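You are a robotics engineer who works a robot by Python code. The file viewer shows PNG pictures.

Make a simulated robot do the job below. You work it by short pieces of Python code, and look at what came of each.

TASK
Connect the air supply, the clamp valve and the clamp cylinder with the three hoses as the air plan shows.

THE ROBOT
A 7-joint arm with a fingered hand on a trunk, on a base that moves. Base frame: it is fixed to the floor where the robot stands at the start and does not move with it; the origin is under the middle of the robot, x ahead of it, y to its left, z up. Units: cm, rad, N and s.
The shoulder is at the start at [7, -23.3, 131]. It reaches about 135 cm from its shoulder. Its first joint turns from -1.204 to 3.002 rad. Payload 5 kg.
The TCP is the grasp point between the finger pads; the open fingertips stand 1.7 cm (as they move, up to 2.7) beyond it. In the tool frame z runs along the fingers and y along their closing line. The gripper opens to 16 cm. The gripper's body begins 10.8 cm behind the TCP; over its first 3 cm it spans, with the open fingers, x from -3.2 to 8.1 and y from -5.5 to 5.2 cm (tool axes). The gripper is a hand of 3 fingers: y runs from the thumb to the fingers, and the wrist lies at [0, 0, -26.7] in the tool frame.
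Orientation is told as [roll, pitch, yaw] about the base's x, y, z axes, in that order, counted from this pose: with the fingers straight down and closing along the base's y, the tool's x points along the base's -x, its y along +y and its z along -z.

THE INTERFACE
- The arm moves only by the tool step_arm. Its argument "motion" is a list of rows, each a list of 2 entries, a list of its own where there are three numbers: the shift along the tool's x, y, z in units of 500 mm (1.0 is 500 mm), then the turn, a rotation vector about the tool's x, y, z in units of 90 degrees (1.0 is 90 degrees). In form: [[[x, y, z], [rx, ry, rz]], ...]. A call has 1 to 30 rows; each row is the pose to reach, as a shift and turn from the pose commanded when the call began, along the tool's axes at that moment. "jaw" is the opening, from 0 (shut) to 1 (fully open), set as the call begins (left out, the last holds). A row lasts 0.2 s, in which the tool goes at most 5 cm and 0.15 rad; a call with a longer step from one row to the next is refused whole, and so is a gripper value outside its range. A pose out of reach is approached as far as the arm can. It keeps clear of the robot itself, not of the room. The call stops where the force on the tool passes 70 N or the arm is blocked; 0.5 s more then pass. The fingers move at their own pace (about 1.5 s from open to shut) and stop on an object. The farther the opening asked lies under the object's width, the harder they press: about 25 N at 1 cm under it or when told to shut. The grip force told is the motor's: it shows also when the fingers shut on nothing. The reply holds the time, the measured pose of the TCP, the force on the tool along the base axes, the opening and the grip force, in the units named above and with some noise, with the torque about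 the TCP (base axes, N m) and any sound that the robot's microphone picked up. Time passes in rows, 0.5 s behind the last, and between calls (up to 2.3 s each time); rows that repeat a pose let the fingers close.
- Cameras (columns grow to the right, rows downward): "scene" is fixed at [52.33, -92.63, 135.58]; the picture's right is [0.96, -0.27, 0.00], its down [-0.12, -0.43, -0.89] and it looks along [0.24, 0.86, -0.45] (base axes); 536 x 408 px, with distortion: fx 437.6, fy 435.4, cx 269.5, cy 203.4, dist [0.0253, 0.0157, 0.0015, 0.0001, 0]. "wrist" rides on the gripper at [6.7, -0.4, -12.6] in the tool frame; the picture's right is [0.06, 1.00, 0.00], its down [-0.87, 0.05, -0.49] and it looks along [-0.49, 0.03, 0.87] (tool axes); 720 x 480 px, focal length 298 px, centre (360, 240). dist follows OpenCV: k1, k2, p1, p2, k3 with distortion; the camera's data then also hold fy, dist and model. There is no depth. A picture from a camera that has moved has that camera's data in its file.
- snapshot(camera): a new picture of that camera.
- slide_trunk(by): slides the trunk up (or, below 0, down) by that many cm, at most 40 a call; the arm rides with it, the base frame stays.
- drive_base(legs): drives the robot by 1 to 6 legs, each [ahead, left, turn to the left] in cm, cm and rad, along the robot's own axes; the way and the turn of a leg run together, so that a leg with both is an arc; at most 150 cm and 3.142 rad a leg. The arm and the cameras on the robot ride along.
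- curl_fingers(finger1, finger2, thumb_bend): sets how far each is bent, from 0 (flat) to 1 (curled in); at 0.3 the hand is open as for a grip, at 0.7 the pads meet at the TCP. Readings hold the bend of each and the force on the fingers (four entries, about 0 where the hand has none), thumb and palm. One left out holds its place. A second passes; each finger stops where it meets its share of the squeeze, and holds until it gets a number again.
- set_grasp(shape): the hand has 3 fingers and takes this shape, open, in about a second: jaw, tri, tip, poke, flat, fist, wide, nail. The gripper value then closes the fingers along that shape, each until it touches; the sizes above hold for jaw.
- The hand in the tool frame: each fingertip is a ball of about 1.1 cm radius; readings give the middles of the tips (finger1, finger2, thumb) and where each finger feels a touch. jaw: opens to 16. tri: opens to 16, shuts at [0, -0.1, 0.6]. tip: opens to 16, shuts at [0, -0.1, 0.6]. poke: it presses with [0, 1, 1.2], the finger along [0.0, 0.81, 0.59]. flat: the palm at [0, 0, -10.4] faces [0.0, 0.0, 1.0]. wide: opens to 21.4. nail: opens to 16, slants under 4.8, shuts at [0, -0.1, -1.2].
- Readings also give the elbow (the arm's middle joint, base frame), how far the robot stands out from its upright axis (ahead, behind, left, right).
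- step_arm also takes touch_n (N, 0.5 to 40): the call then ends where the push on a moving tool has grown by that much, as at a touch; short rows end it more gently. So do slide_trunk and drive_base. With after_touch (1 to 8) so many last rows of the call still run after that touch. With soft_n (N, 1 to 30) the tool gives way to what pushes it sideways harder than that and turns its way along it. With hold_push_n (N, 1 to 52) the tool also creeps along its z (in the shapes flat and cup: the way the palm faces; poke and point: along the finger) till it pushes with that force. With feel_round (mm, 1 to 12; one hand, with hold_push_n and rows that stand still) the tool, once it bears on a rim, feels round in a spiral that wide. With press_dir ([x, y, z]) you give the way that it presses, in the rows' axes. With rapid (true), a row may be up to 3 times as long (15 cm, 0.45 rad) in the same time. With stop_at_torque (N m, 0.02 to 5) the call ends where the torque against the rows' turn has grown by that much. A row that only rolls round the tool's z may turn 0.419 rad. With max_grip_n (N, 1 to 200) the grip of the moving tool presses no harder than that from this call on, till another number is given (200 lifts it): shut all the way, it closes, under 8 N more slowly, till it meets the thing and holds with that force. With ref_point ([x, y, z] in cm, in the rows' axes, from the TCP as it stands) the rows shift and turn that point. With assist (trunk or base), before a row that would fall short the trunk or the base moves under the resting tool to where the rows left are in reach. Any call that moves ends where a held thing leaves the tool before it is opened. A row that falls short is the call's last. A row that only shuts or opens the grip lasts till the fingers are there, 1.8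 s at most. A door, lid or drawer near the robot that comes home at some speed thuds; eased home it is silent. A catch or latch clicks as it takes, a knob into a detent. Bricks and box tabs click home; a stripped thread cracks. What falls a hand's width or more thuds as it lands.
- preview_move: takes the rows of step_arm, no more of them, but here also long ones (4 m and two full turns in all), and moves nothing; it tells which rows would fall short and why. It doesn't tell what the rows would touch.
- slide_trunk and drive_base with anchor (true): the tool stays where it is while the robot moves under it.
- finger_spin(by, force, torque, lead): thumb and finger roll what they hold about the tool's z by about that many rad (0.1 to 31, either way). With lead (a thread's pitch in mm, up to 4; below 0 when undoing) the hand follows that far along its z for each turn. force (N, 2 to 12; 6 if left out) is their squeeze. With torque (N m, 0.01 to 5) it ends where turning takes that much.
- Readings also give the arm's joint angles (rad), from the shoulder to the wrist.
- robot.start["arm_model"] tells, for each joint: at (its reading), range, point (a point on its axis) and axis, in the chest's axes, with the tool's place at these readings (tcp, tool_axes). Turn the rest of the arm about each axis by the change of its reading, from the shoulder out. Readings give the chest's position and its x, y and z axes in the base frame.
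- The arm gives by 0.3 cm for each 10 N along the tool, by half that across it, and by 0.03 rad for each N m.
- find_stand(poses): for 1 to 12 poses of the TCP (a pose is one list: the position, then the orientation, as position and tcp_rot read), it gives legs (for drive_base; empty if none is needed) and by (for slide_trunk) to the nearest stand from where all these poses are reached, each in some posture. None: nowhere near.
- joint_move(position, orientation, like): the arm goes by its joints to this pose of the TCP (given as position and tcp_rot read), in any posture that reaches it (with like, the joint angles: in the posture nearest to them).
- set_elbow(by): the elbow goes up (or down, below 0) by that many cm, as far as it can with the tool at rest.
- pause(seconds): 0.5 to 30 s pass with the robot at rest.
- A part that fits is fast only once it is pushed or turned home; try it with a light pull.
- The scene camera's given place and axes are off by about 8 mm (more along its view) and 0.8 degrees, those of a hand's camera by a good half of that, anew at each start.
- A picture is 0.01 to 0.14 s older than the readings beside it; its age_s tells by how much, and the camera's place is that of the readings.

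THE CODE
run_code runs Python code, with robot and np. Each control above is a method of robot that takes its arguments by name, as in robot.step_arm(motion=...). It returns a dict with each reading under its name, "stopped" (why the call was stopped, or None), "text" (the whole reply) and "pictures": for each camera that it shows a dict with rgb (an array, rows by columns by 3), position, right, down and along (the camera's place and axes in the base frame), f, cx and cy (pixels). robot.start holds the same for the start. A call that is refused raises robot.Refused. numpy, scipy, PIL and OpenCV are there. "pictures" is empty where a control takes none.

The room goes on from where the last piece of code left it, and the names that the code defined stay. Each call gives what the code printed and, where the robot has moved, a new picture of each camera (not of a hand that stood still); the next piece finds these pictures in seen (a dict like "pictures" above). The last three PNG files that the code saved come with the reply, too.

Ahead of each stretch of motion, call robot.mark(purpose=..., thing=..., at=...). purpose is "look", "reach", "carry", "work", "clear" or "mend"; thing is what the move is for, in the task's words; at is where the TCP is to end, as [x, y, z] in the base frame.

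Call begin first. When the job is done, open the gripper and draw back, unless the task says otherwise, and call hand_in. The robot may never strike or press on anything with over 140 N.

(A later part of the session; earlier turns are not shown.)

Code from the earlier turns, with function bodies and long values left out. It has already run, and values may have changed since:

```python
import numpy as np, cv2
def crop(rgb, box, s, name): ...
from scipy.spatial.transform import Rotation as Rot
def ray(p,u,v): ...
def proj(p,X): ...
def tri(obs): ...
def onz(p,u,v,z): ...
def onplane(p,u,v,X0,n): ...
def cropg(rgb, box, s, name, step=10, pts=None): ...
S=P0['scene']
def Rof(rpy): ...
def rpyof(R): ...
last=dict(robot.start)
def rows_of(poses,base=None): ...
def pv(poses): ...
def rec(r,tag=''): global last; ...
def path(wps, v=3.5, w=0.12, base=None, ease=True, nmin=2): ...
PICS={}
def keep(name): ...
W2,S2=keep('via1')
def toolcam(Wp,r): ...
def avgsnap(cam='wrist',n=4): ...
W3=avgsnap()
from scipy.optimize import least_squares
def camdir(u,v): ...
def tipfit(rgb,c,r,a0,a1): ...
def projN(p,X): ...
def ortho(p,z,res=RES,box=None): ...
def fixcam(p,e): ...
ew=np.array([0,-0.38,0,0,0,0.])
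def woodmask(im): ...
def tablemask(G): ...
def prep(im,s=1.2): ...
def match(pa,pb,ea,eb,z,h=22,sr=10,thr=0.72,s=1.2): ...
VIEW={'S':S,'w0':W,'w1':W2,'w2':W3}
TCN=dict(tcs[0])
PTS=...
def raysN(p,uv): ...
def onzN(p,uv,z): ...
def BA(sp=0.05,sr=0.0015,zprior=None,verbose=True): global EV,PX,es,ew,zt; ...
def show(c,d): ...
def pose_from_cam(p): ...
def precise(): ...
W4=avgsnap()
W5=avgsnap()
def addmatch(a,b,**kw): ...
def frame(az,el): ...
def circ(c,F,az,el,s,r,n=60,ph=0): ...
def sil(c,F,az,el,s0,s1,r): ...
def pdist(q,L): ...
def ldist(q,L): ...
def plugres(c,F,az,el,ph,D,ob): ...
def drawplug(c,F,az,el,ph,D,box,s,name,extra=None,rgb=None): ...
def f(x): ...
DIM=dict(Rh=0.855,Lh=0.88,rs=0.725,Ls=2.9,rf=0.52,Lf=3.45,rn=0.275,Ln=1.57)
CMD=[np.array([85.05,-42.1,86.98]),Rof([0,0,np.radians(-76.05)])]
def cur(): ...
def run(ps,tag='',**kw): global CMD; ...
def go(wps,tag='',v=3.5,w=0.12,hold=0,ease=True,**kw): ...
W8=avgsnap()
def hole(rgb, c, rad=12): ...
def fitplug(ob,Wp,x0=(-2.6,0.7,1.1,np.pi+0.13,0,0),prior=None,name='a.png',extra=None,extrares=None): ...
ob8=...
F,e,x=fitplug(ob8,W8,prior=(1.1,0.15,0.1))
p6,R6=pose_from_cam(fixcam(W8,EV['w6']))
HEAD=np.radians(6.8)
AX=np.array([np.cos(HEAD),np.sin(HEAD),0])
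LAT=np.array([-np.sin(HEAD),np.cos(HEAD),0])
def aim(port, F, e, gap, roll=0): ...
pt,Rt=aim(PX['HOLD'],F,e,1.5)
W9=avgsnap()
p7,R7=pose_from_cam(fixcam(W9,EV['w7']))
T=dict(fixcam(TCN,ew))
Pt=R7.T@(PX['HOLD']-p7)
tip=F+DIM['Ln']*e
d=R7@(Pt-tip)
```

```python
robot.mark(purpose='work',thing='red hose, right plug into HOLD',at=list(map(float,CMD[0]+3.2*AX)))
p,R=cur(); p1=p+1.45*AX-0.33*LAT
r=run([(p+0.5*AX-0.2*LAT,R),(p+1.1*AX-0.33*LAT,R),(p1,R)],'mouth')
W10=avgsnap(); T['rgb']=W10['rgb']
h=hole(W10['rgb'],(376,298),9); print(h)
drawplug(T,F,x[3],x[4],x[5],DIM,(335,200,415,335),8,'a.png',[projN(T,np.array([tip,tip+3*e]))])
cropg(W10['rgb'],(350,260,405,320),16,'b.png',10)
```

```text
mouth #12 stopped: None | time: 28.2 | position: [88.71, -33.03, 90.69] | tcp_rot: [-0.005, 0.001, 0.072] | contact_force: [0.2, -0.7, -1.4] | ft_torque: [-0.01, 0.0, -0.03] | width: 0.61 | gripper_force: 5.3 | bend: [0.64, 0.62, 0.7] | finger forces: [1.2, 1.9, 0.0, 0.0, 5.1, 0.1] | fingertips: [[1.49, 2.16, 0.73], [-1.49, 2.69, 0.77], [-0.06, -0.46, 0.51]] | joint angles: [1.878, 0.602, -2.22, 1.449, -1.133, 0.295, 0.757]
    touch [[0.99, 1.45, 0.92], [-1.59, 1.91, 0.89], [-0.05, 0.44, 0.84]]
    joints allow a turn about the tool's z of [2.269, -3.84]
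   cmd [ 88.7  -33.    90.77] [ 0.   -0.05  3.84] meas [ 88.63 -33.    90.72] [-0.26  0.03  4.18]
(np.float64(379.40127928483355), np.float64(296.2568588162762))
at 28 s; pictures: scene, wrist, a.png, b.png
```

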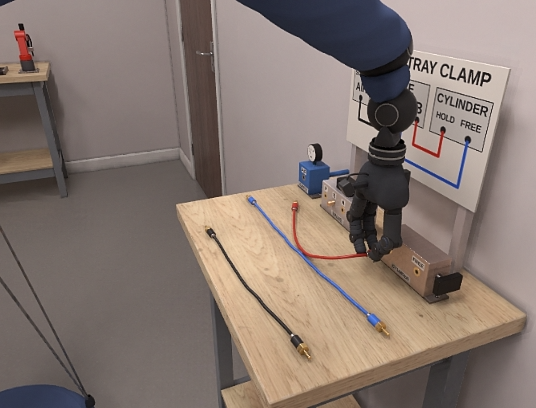

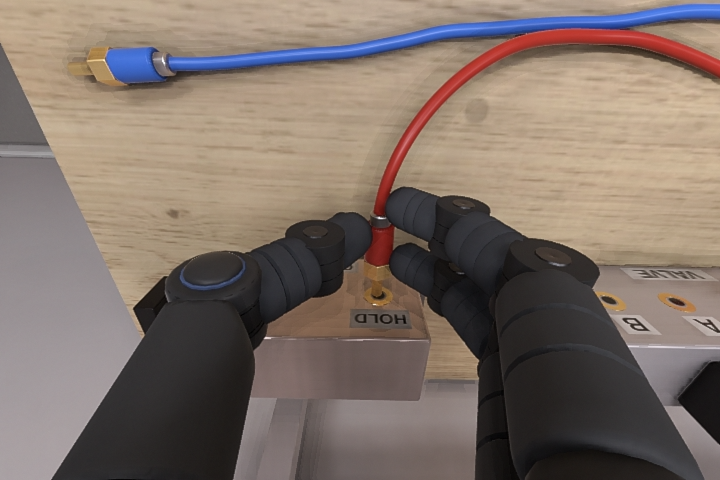

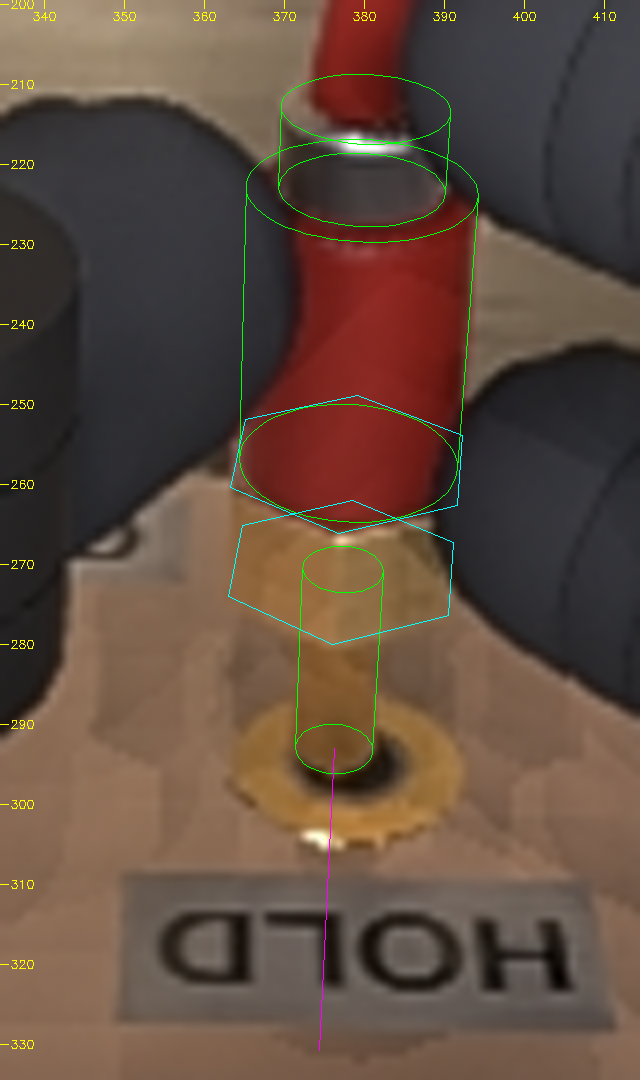

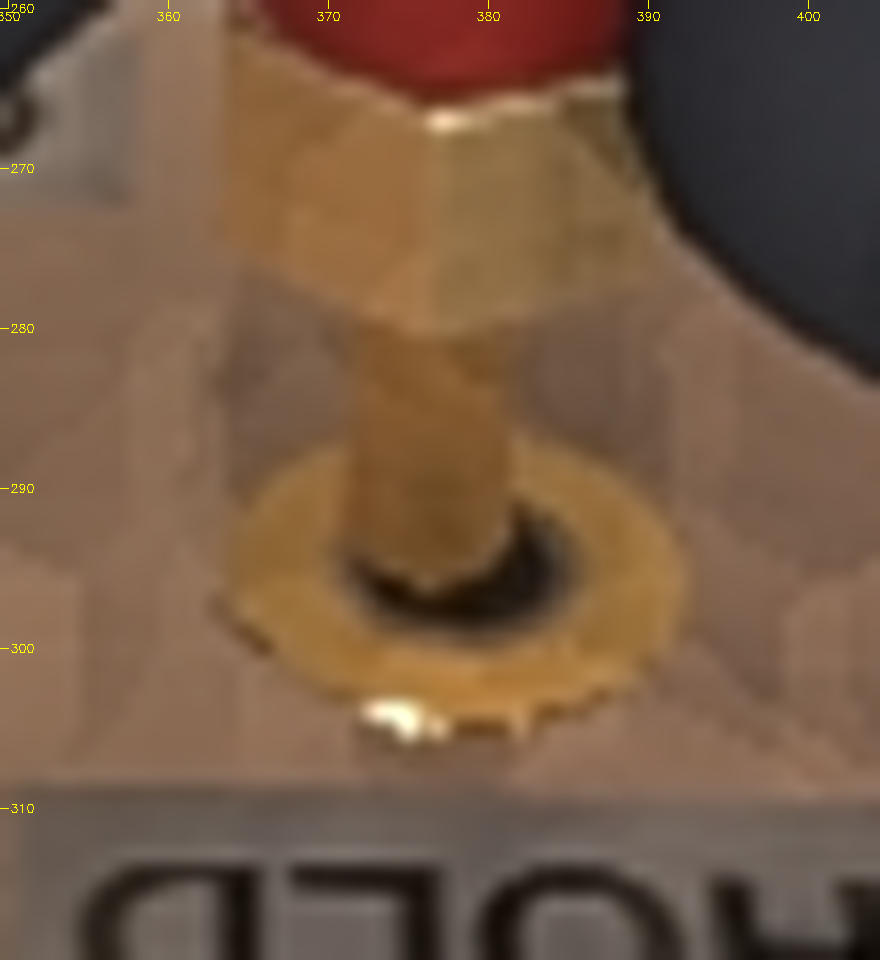

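```python
p,R=cur(); pm=p+0.1*LAT
ps=[(pm+a*AX,R) for a in [0.05,0.2,0.4,0.6,0.8,1.0,1.15,1.3,1.45,1.6,1.7,1.8]]
r=run(ps,'insert',touch_n=6)
W11=avgsnap(); T['rgb']=W11['rgb']
drawplug(T,F,x[3],x[4],x[5],DIM,(335,200,415,335),8,'a.png')
cropg(W11['rgb'],(340,230,425,310),12,'b.png',10)
```

```text
insert #13 stopped: stopped in row 9: the force on the tool changed by as much as was asked; the commanded pose now lies on the row's line, as far along as the tool got | time: 30.6 | position: [89.86, -32.68, 90.75] | tcp_rot: [-0.003, 0.0, 0.076] | contact_force: [-3.4, -0.2, 0.2] | ft_torque: [-0.01, 0.03, 0.04] | width: 0.61 | gripper_force: 5.0 | bend: [0.64, 0.62, 0.7] | finger forces: [1.6, 2.3, 0.0, 0.1, 4.9, 0.0] | fingertips: [[1.49, 2.16, 0.73], [-1.49, 2.69, 0.77], [0.01, -0.43, 0.47]] | joint angles: [1.868, 0.583, -2.217, 1.41, -1.136, 0.307, 0.738]
    touch [[1.01, 1.53, 0.93], [-1.67, 1.88, 0.91], [0.02, 0.37, 0.92]]
    joints allow a turn about the tool's z of [2.269, -3.84]
    stopped in row 9 the force on the tool changed by as much as was asked; the commanded pose now lies on the row's line, as far along as the tool got
   cmd [ 90.47 -32.69  90.77] [ 0.   -0.05  3.84] meas [ 89.87 -32.71  90.76] [-0.23 -0.02  4.35]
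   CMD reset to measured
at 31 s; pictures: scene, wrist, a.png, b.png
```

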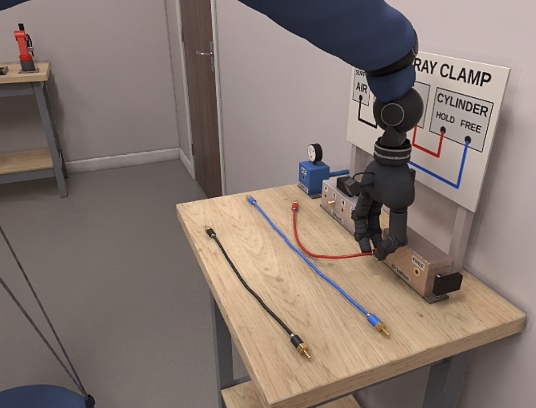

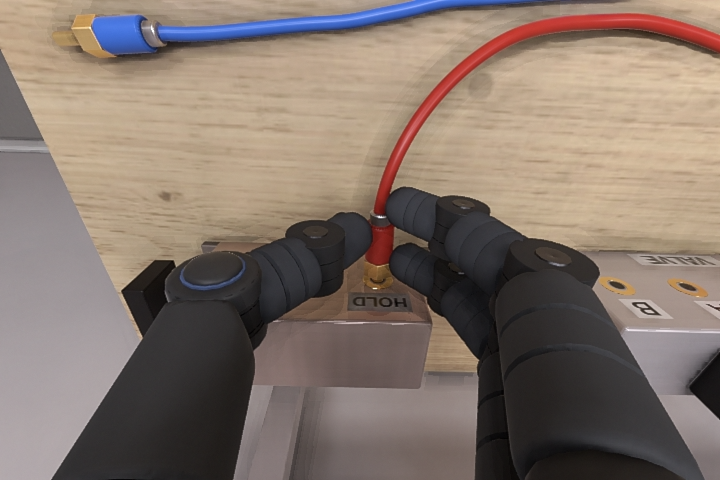

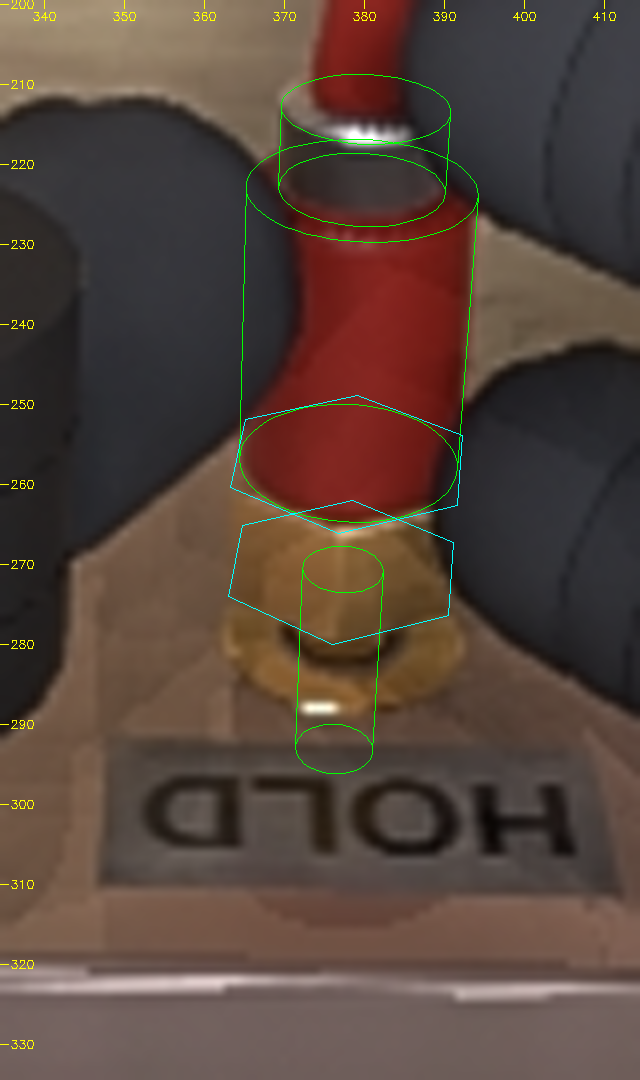

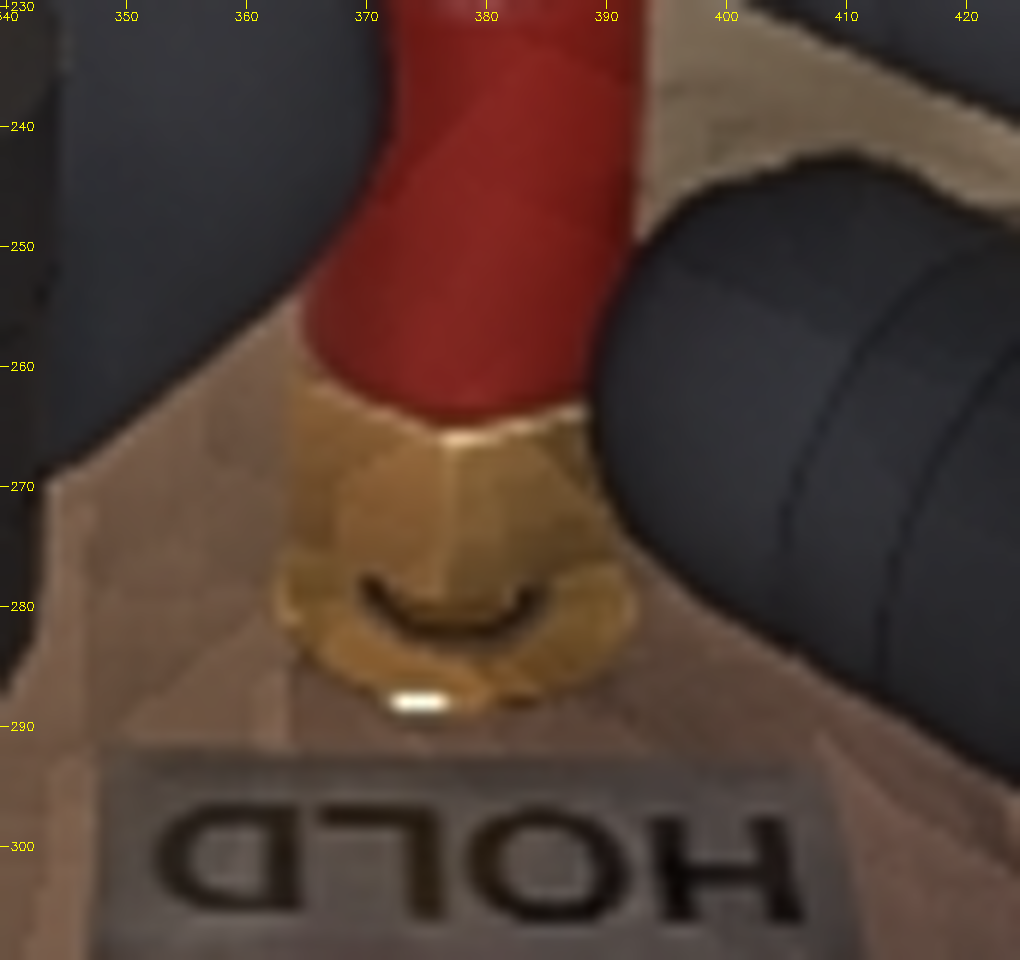

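```python
CMD=[pm+1.22*AX,R]
p,R=cur()
ps=[(p+a*AX,R) for a in np.arange(0.12,1.1,0.12)]
r=run(ps,'press',touch_n=22)
print(r['text'][:200])
W12=avgsnap(); T['rgb']=W12['rgb']
drawplug(T,F,x[3],x[4],x[5],DIM,(335,190,415,325),8,'a.png')
cropg(W12['rgb'],(340,220,425,300),12,'b.png',10)
```

```text
press #14 stopped: None | time: 34.5 | position: [90.6, -32.53, 90.8] | tcp_rot: [-0.002, 0.004, 0.081] | contact_force: [-12.3, -1.8, 2.1] | ft_torque: [0.02, 0.09, 0.26] | width: 0.6 | gripper_force: 5.7 | bend: [0.64, 0.62, 0.7] | finger forces: [6.0, 5.8, 0.0, 0.1, 4.3, 0.1] | fingertips: [[1.49, 2.16, 0.73], [-1.57, 2.56, 0.54], [0.01, -0.3, 0.43]] | joint angles: [1.861, 0.569, -2.217, 1.379, -1.14, 0.325, 0.719]
    touch [[1.17, 1.74, 1.13], [-2.07, 2.81, 0.43], [0.01, 0.46, 0.93]]
    joints allow a turn about the tool's z of [2.443, -3.84]
   cmd [ 90.97 -32.63  90.77] [ 0.   -0.05  3.84] meas [ 90.54 -32.58  90.83] [-0.16  0.2   4.64]
time: 34.5
position: [90.6, -32.53, 90.8]
tcp_rot: [-0.002, 0.004, 0.081]
contact_force: [-12.3, -1.8, 2.1]
ft_torque: [0.02, 0.09, 0.26]
width: 0.6
gripper_force: 5.7
shape: tip
bend: [0.64, 0.62, 0.
at 35 s; pictures: scene, wrist, a.png, b.png
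```

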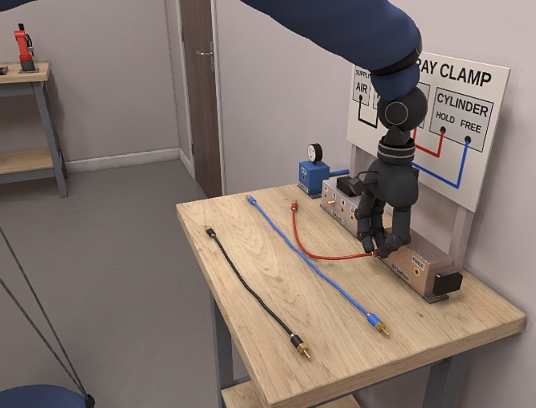

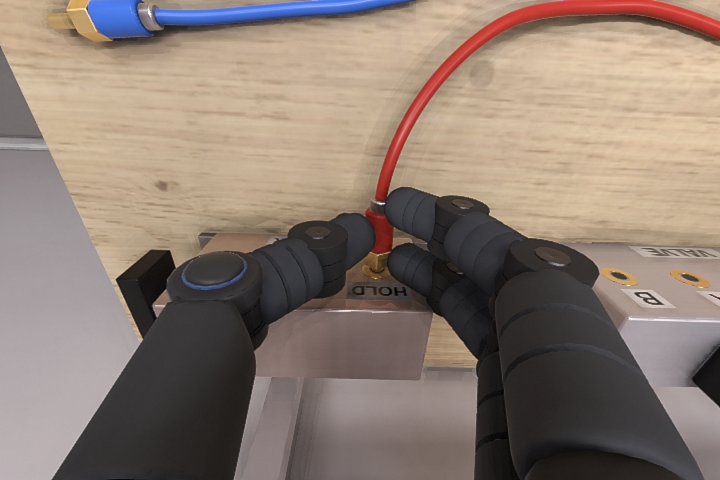

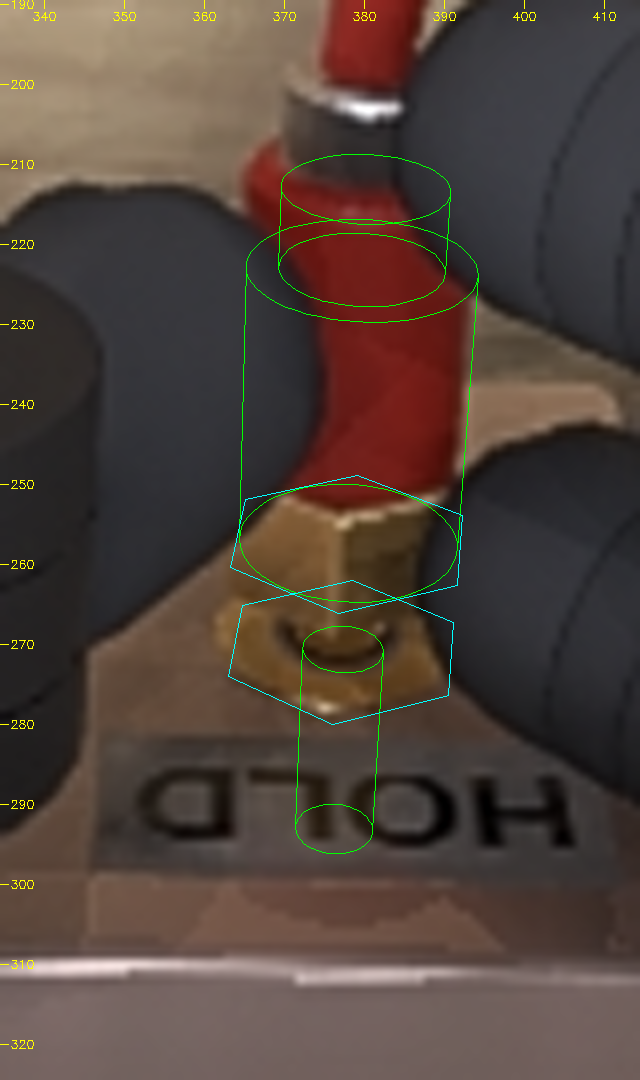

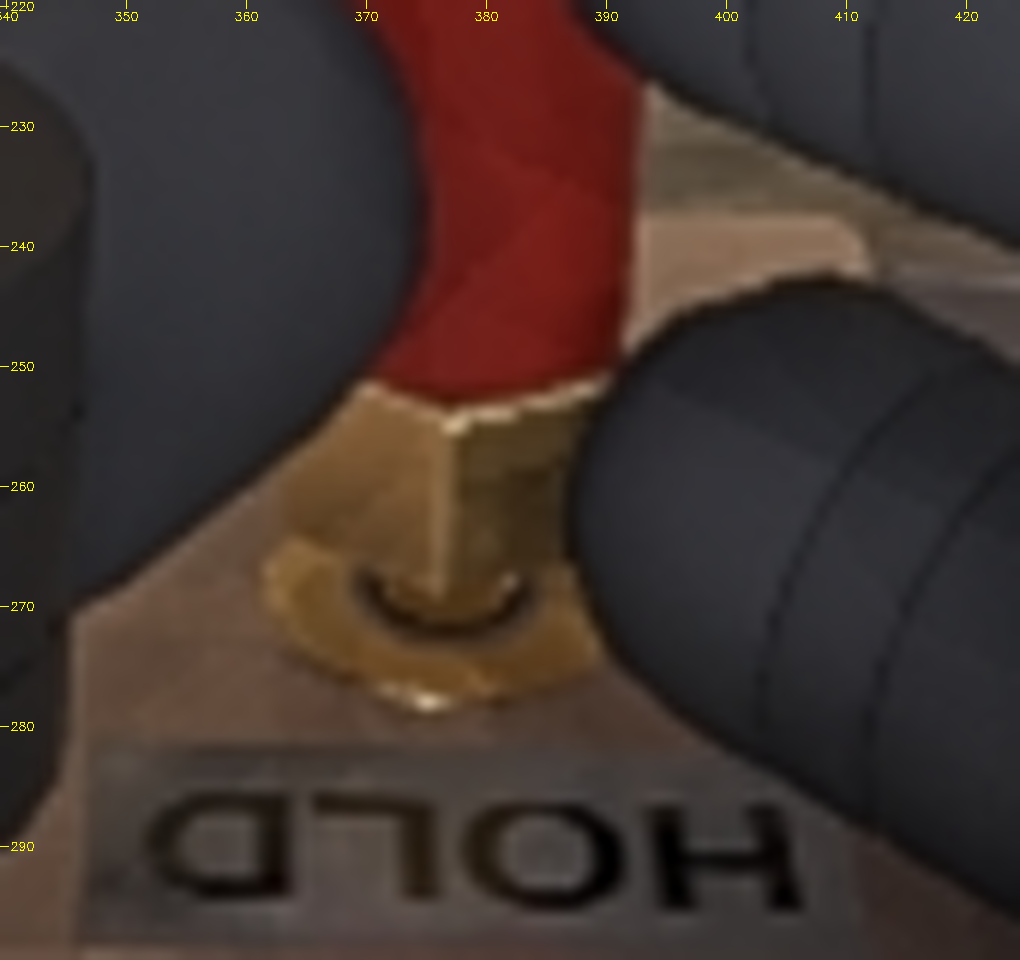

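```python
PORT={k:PX[k].copy() for k in ('HOLD','FREE','A','B','AIR')}
for k in PORT: PORT[k][2]=89.53
def grip_pose(Fw,head,sf=1.25,th=np.radians(3),zt_=0.6):
    e_=np.array([-np.cos(th),-np.sin(th),0]); sT=sf+np.array([-1.5,1.7,0])@e_
    Ft=sT*e_+[0,0,zt_]; R_=Rof([0,0,head+th]); return np.array(Fw)-R_@Ft,R_
pg,Rg=grip_pose(PORT['HOLD']-0.55*AX,HEAD); print(pg)
robot.mark(purpose='mend',thing='red hose, right plug into HOLD',at=list(map(float,pg)))
p,R=cur(); pa=p-0.45*AX
ps=[(pa,R)]*3
CMD0=CMD; CMD=[pa,R]; ps+=path([(pg,Rg)],v=0.5,w=0.04,ease=False); CMD=CMD0
r=run(ps,'regrip',jaw=0.245)
W13=avgsnap(); T['rgb']=W13['rgb']
cropg(W13['rgb'],(290,180,440,320),7,'b.png',10)
```

```text
[ 89.48 -31.5   90.13]
regrip #15 stopped: None | time: 36.4 | position: [89.32, -31.43, 89.98] | tcp_rot: [0.0, 0.006, 0.179] | contact_force: [0.5, 0.0, -0.2] | ft_torque: [0.0, 0.04, -0.02] | width: 3.84 | gripper_force: 0.1 | bend: [0.6, 0.6, 0.61] | finger forces: [0.0, 0.1, 0.0, 0.0, 0.0, 0.1] | fingertips: [[1.51, 2.99, 0.6], [-1.57, 3.04, 0.53], [-0.01, -3.12, 0.51]] | joint angles: [1.838, 0.588, -2.164, 1.417, -1.166, 0.281, 0.642]
    joints allow a turn about the tool's z of [2.443, -3.665]
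   cmd [ 89.48 -31.5   90.13] [0.  0.  9.8] meas [ 89.34 -31.41  90.04] [ 0.02  0.28 10.22]
at 36 s; pictures: scene, wrist, b.png
```

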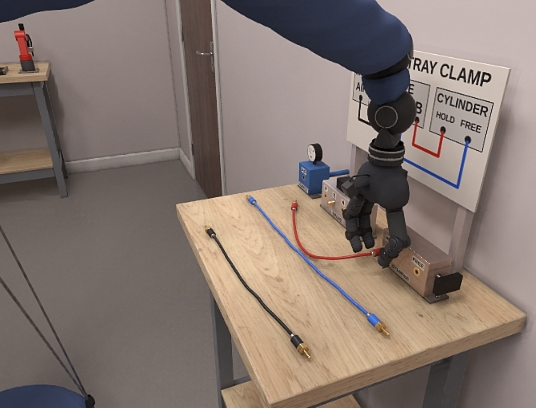

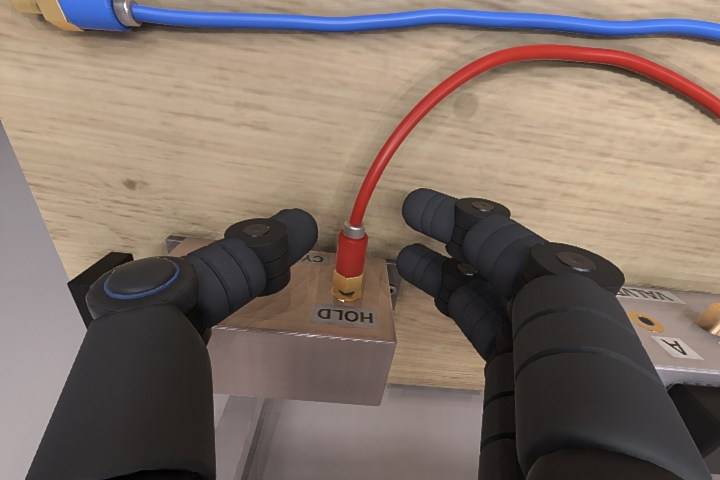

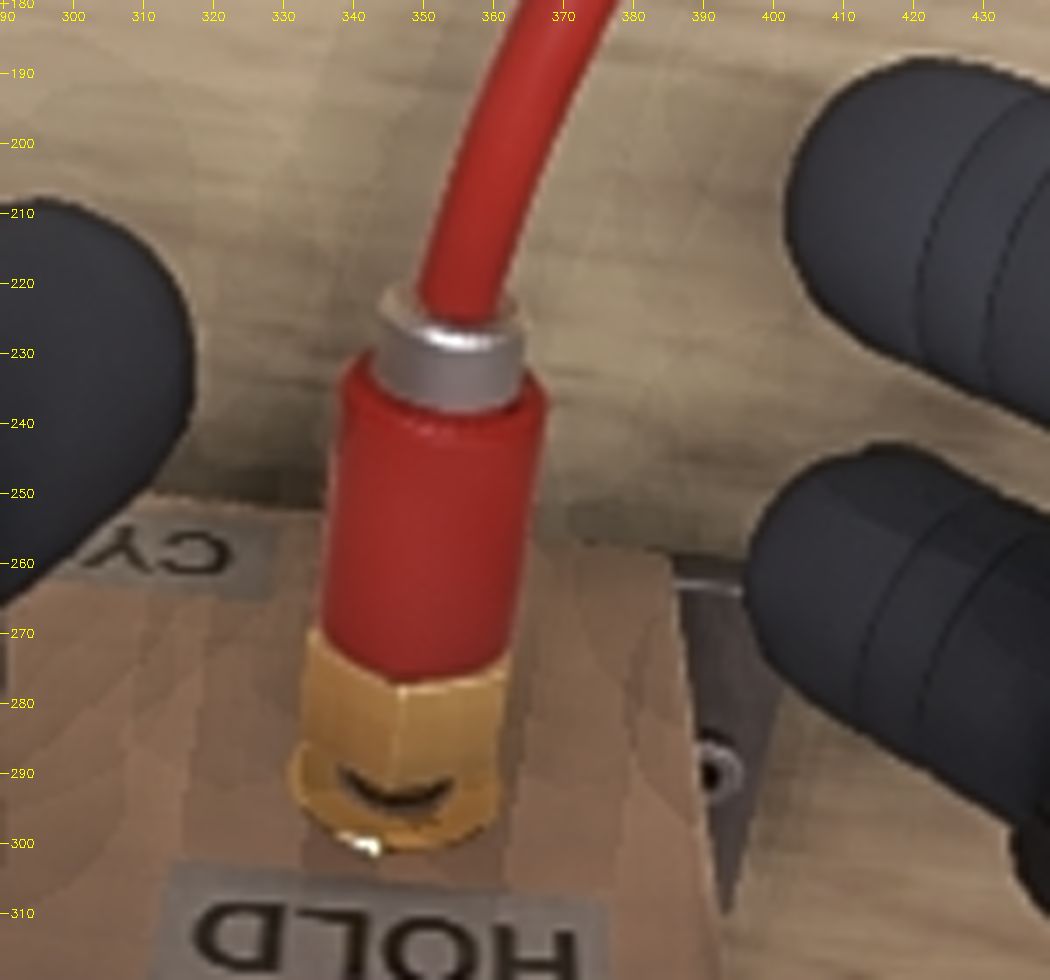

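```python
ob=dict(hr=[(346.8,278),(333.5,270.5),(362.5,274)],hf=[(345.7,292.3),(332.7,285.5),(361,288)],sl=[(338.2,238),(335.6,265),(367.7,240),(363,268)],c_sr=[(352,241.3)],c_ff=[(354,238.5)],c_fr=[(354,227.5)],fe=[(343.5,225),(364.5,228)])
F2,e2,x2=fitplug(ob,W13,x0=(-2.8,-0.3,0.5,np.pi+0.06,0,0),prior=(0.52,0.1,0.05))
T=fixcam(TCN,ew); q=onplane(T,346,290.3,F2,np.cross(e2,[0,1,0])); print('ring centre',q,'gap',(q-F2)@e2)
for t in ([1.5,1.5,.6],[-1.5,1.7,.6],[0,-1.8,.5]): print('s',(F2-t)@e2)
```

```text
face [-2.78 -0.41  0.44] tip [-4.34 -0.49  0.4 ] yaw 3.0 el(down+) -1.4 sd [0.05 0.02 0.07] [0.43 0.91] cost 10.7
ring centre [-3.34 -0.46  0.43] gap 0.5643242835088592
s 4.374526615160197
s 1.3902540191022799
s 2.699231170249476
at 36 s; pictures: a.png
```

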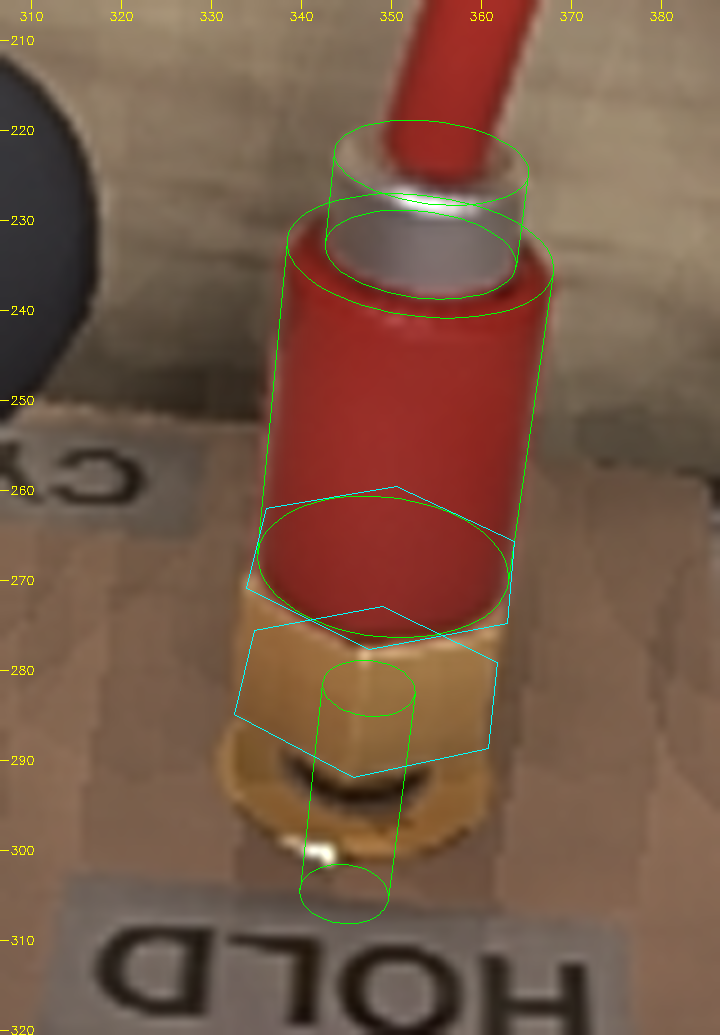

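```python
p,R=cur(); p1=p+0.2*AX-0.15*LAT+[0,0,0.04]
robot.mark(purpose='mend',thing='red hose, right plug into HOLD',at=list(map(float,p1)))
r=run([(p1,R)]*6,'close',jaw=0)
W14=avgsnap(); cropg(W14['rgb'],(290,180,440,320),7,'b.png',10)
```

```text
close #16 stopped: None | time: 38.0 | position: [89.51, -31.49, 90.12] | tcp_rot: [0.0, 0.006, 0.179] | contact_force: [-0.2, 0.6, 1.0] | ft_torque: [0.04, 0.03, -0.06] | width: 1.01 | gripper_force: 0.1 | bend: [0.68, 0.67, 0.67] | finger forces: [0.0, 0.0, 0.0, 0.0, 1.3, 0.0] | fingertips: [[1.41, 1.29, 0.66], [-1.46, 1.69, 0.64], [-0.01, -1.87, 0.49]] | joint angles: [1.836, 0.588, -2.166, 1.408, -1.166, 0.286, 0.637]
    mean force [-0.08, -0.29, 0.09]
    touch [None, None, [-0.12, -0.75, 0.52]]
    joints allow a turn about the tool's z of [2.443, -3.665]
   cmd [ 89.7  -31.63  90.17] [0.  0.  9.8] meas [ 89.56 -31.5   90.07] [ 0.03  0.31 10.21]
at 38 s; pictures: scene, wrist, b.png
```

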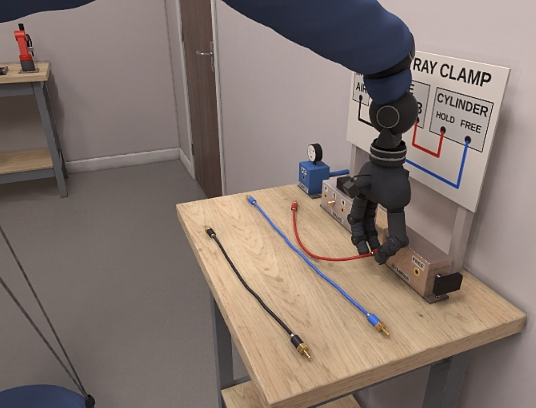

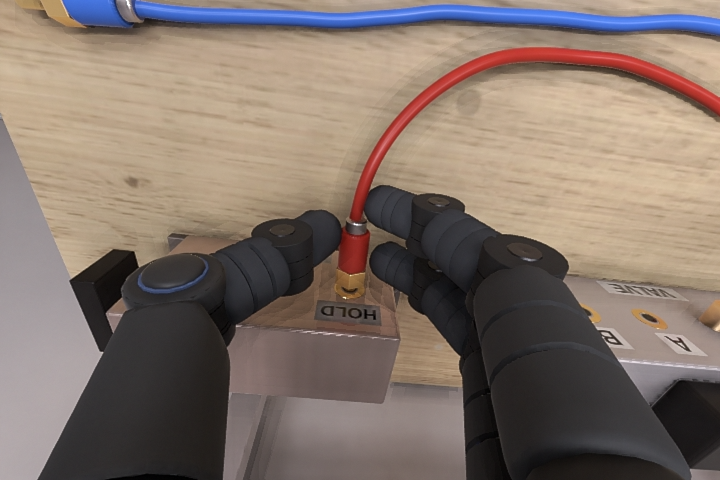

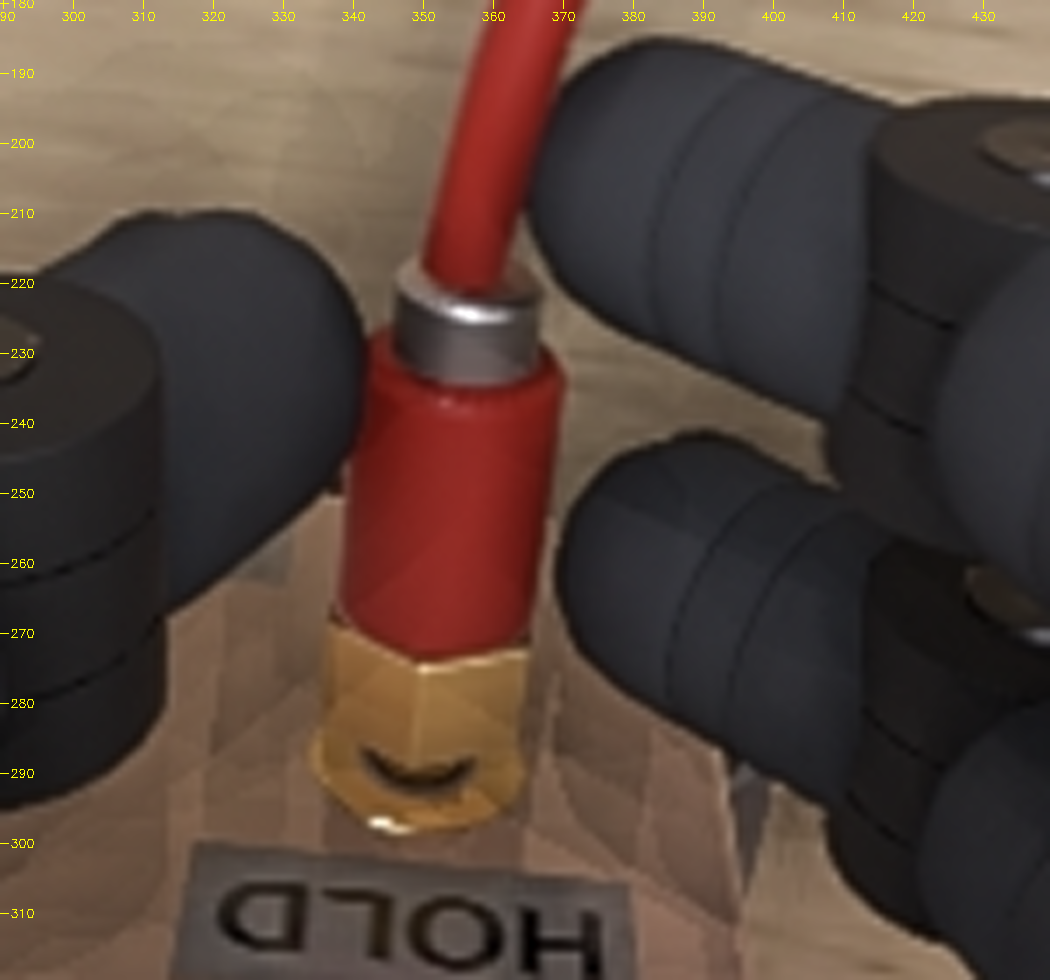

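```python
r=rec(robot.pause(seconds=0.6),'wait')
W14=avgsnap(); cropg(W14['rgb'],(290,180,440,320),7,'b.png',10)
```

```text
wait #17 stopped: None | time: 41.0 | position: [89.51, -31.51, 90.11] | tcp_rot: [0.0, 0.006, 0.177] | contact_force: [-0.6, -0.8, 0.7] | ft_torque: [-0.04, 0.0, -0.05] | width: 0.75 | gripper_force: 25.2 | bend: [0.7, 0.69, 0.67] | finger forces: [1.5, 10.3, 0.1, 0.1, 23.0, 0.0] | fingertips: [[1.53, 0.93, 0.5], [-1.58, 1.48, 0.53], [-0.01, -1.69, 0.49]] | joint angles: [1.836, 0.586, -2.166, 1.408, -1.166, 0.286, 0.637]
    mean force [-1.34, -0.34, 0.02]
    touch [[0.82, 0.37, 0.59], [-1.51, 0.74, 0.51], [0.06, -0.83, 0.64]]
at 41 s; pictures: scene, wrist, b.png
```

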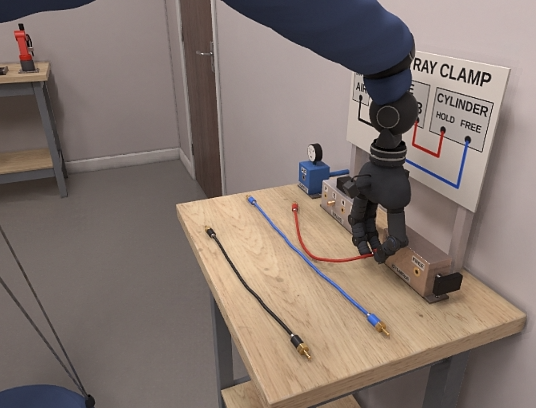

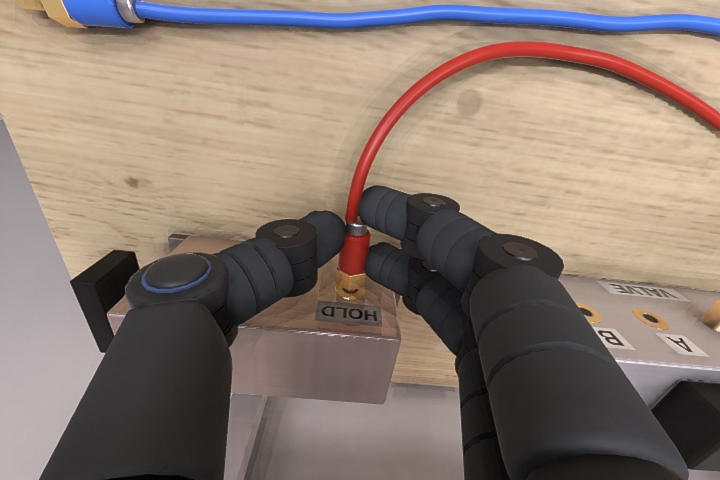

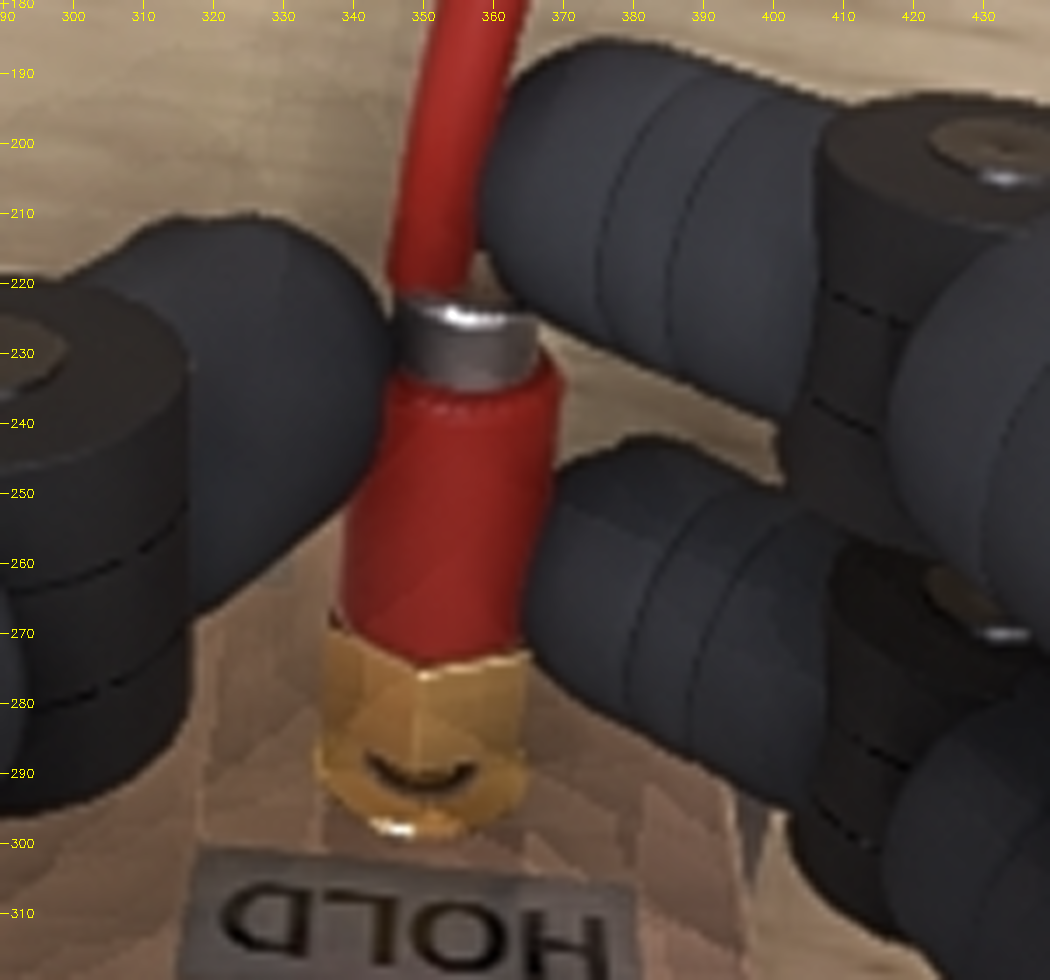

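```python
p,R=cur()
robot.mark(purpose='work',thing='red hose, right plug into HOLD',at=list(map(float,p+0.6*AX)))
ps=[(p+a*AX,R) for a in np.arange(0.15,1.4,0.15)]
r=run(ps,'press',touch_n=35)
print([l for l in r['text'].split('\n') if 'sound' in l or 'click' in l])
W15=avgsnap(); cropg(W15['rgb'],(290,180,440,320),7,'b.png',10)
```

```text
press #18 stopped: None | time: 43.1 | position: [90.23, -31.41, 90.1] | tcp_rot: [0.002, 0.01, 0.174] | contact_force: [-23.0, -1.6, -0.9] | ft_torque: [0.06, 0.18, -0.07] | width: 0.71 | gripper_force: 25.0 | bend: [0.7, 0.69, 0.67] | finger forces: [4.8, 11.2, 0.0, 0.1, 22.4, 0.1] | fingertips: [[1.53, 0.93, 0.5], [-1.53, 1.46, 0.64], [-0.01, -1.69, 0.49]] | joint angles: [1.829, 0.571, -2.166, 1.375, -1.173, 0.3, 0.625]
    touch [[0.91, 0.4, 0.56], [-1.56, 0.62, 0.48], [-0.01, -0.75, 0.57]]
    joints allow a turn about the tool's z of [2.443, -3.665]
    heard snap
   cmd [ 91.04 -31.47  90.17] [0.  0.  9.8] meas [ 90.25 -31.44  90.1 ] [0.09 0.61 9.95]
[]
at 43 s; pictures: scene, wrist, b.png
```

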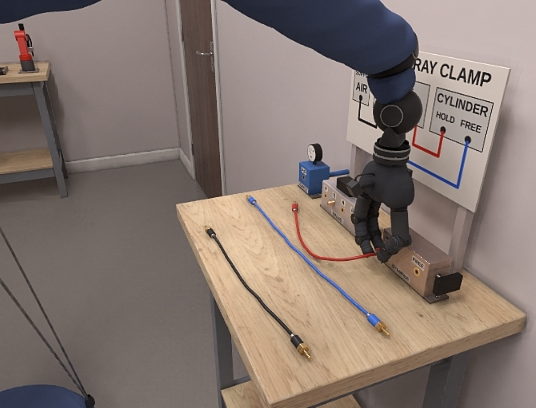

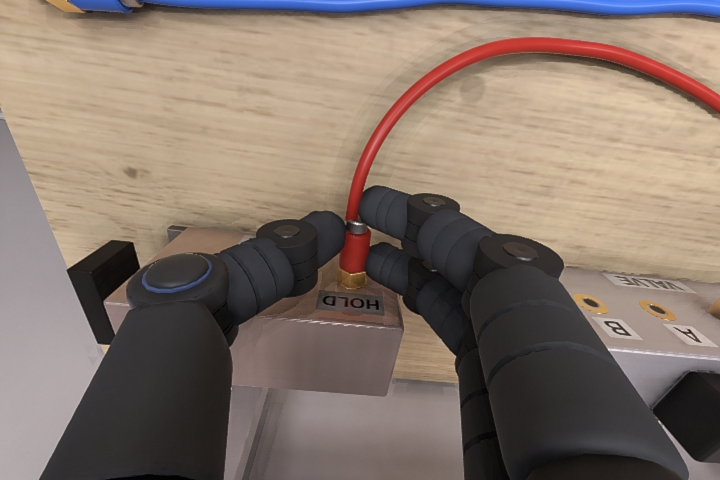

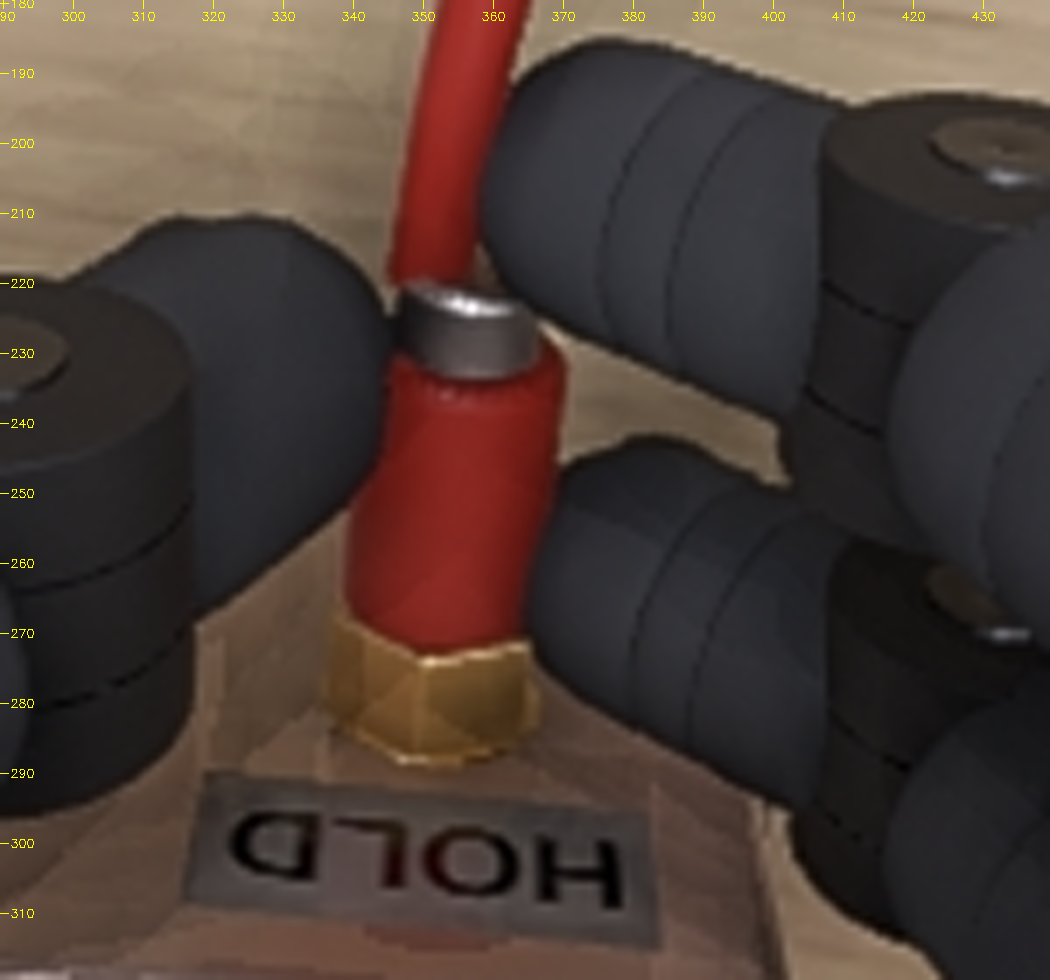

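```python
p,R=cur()
robot.mark(purpose='work',thing='red hose, light pull at HOLD',at=list(map(float,p-0.95*AX)))
r=run([(p-a*AX,R) for a in (0.4,0.75,0.98,0.98,0.98)],'pull')
W16=avgsnap(); cropg(W16['rgb'],(290,180,440,320),7,'b.png',10)
Sx=avgsnap('scene'); Sc=fixcam(Sx,es); cropg(Sx['rgb'],(270,185,350,270),11,'c.png',10)
```

```text
pull #19 stopped: None | time: 44.2 | position: [90.11, -31.38, 90.13] | tcp_rot: [0.001, 0.001, 0.174] | contact_force: [4.5, 0.3, 0.2] | ft_torque: [0.0, -0.01, -0.05] | width: 0.7 | gripper_force: 24.7 | bend: [0.7, 0.69, 0.67] | finger forces: [1.1, 10.5, 0.1, 0.0, 23.2, 0.0] | fingertips: [[1.53, 0.93, 0.5], [-1.53, 1.46, 0.64], [-0.01, -1.69, 0.49]] | joint angles: [1.833, 0.585, -2.159, 1.401, -1.168, 0.281, 0.635]
    mean force [3.26, -0.07, 0.46]
    touch [[0.76, 0.45, 0.58], [-1.57, 0.65, 0.63], [0.06, -0.79, 0.69]]
    joints allow a turn about the tool's z of [2.443, -3.665]
   cmd [ 90.06 -31.59  90.17] [0.  0.  9.8] meas [ 90.08 -31.48  90.11] [ 0.02 -0.    9.98]
at 44 s; pictures: scene, wrist, b.png, c.png
```

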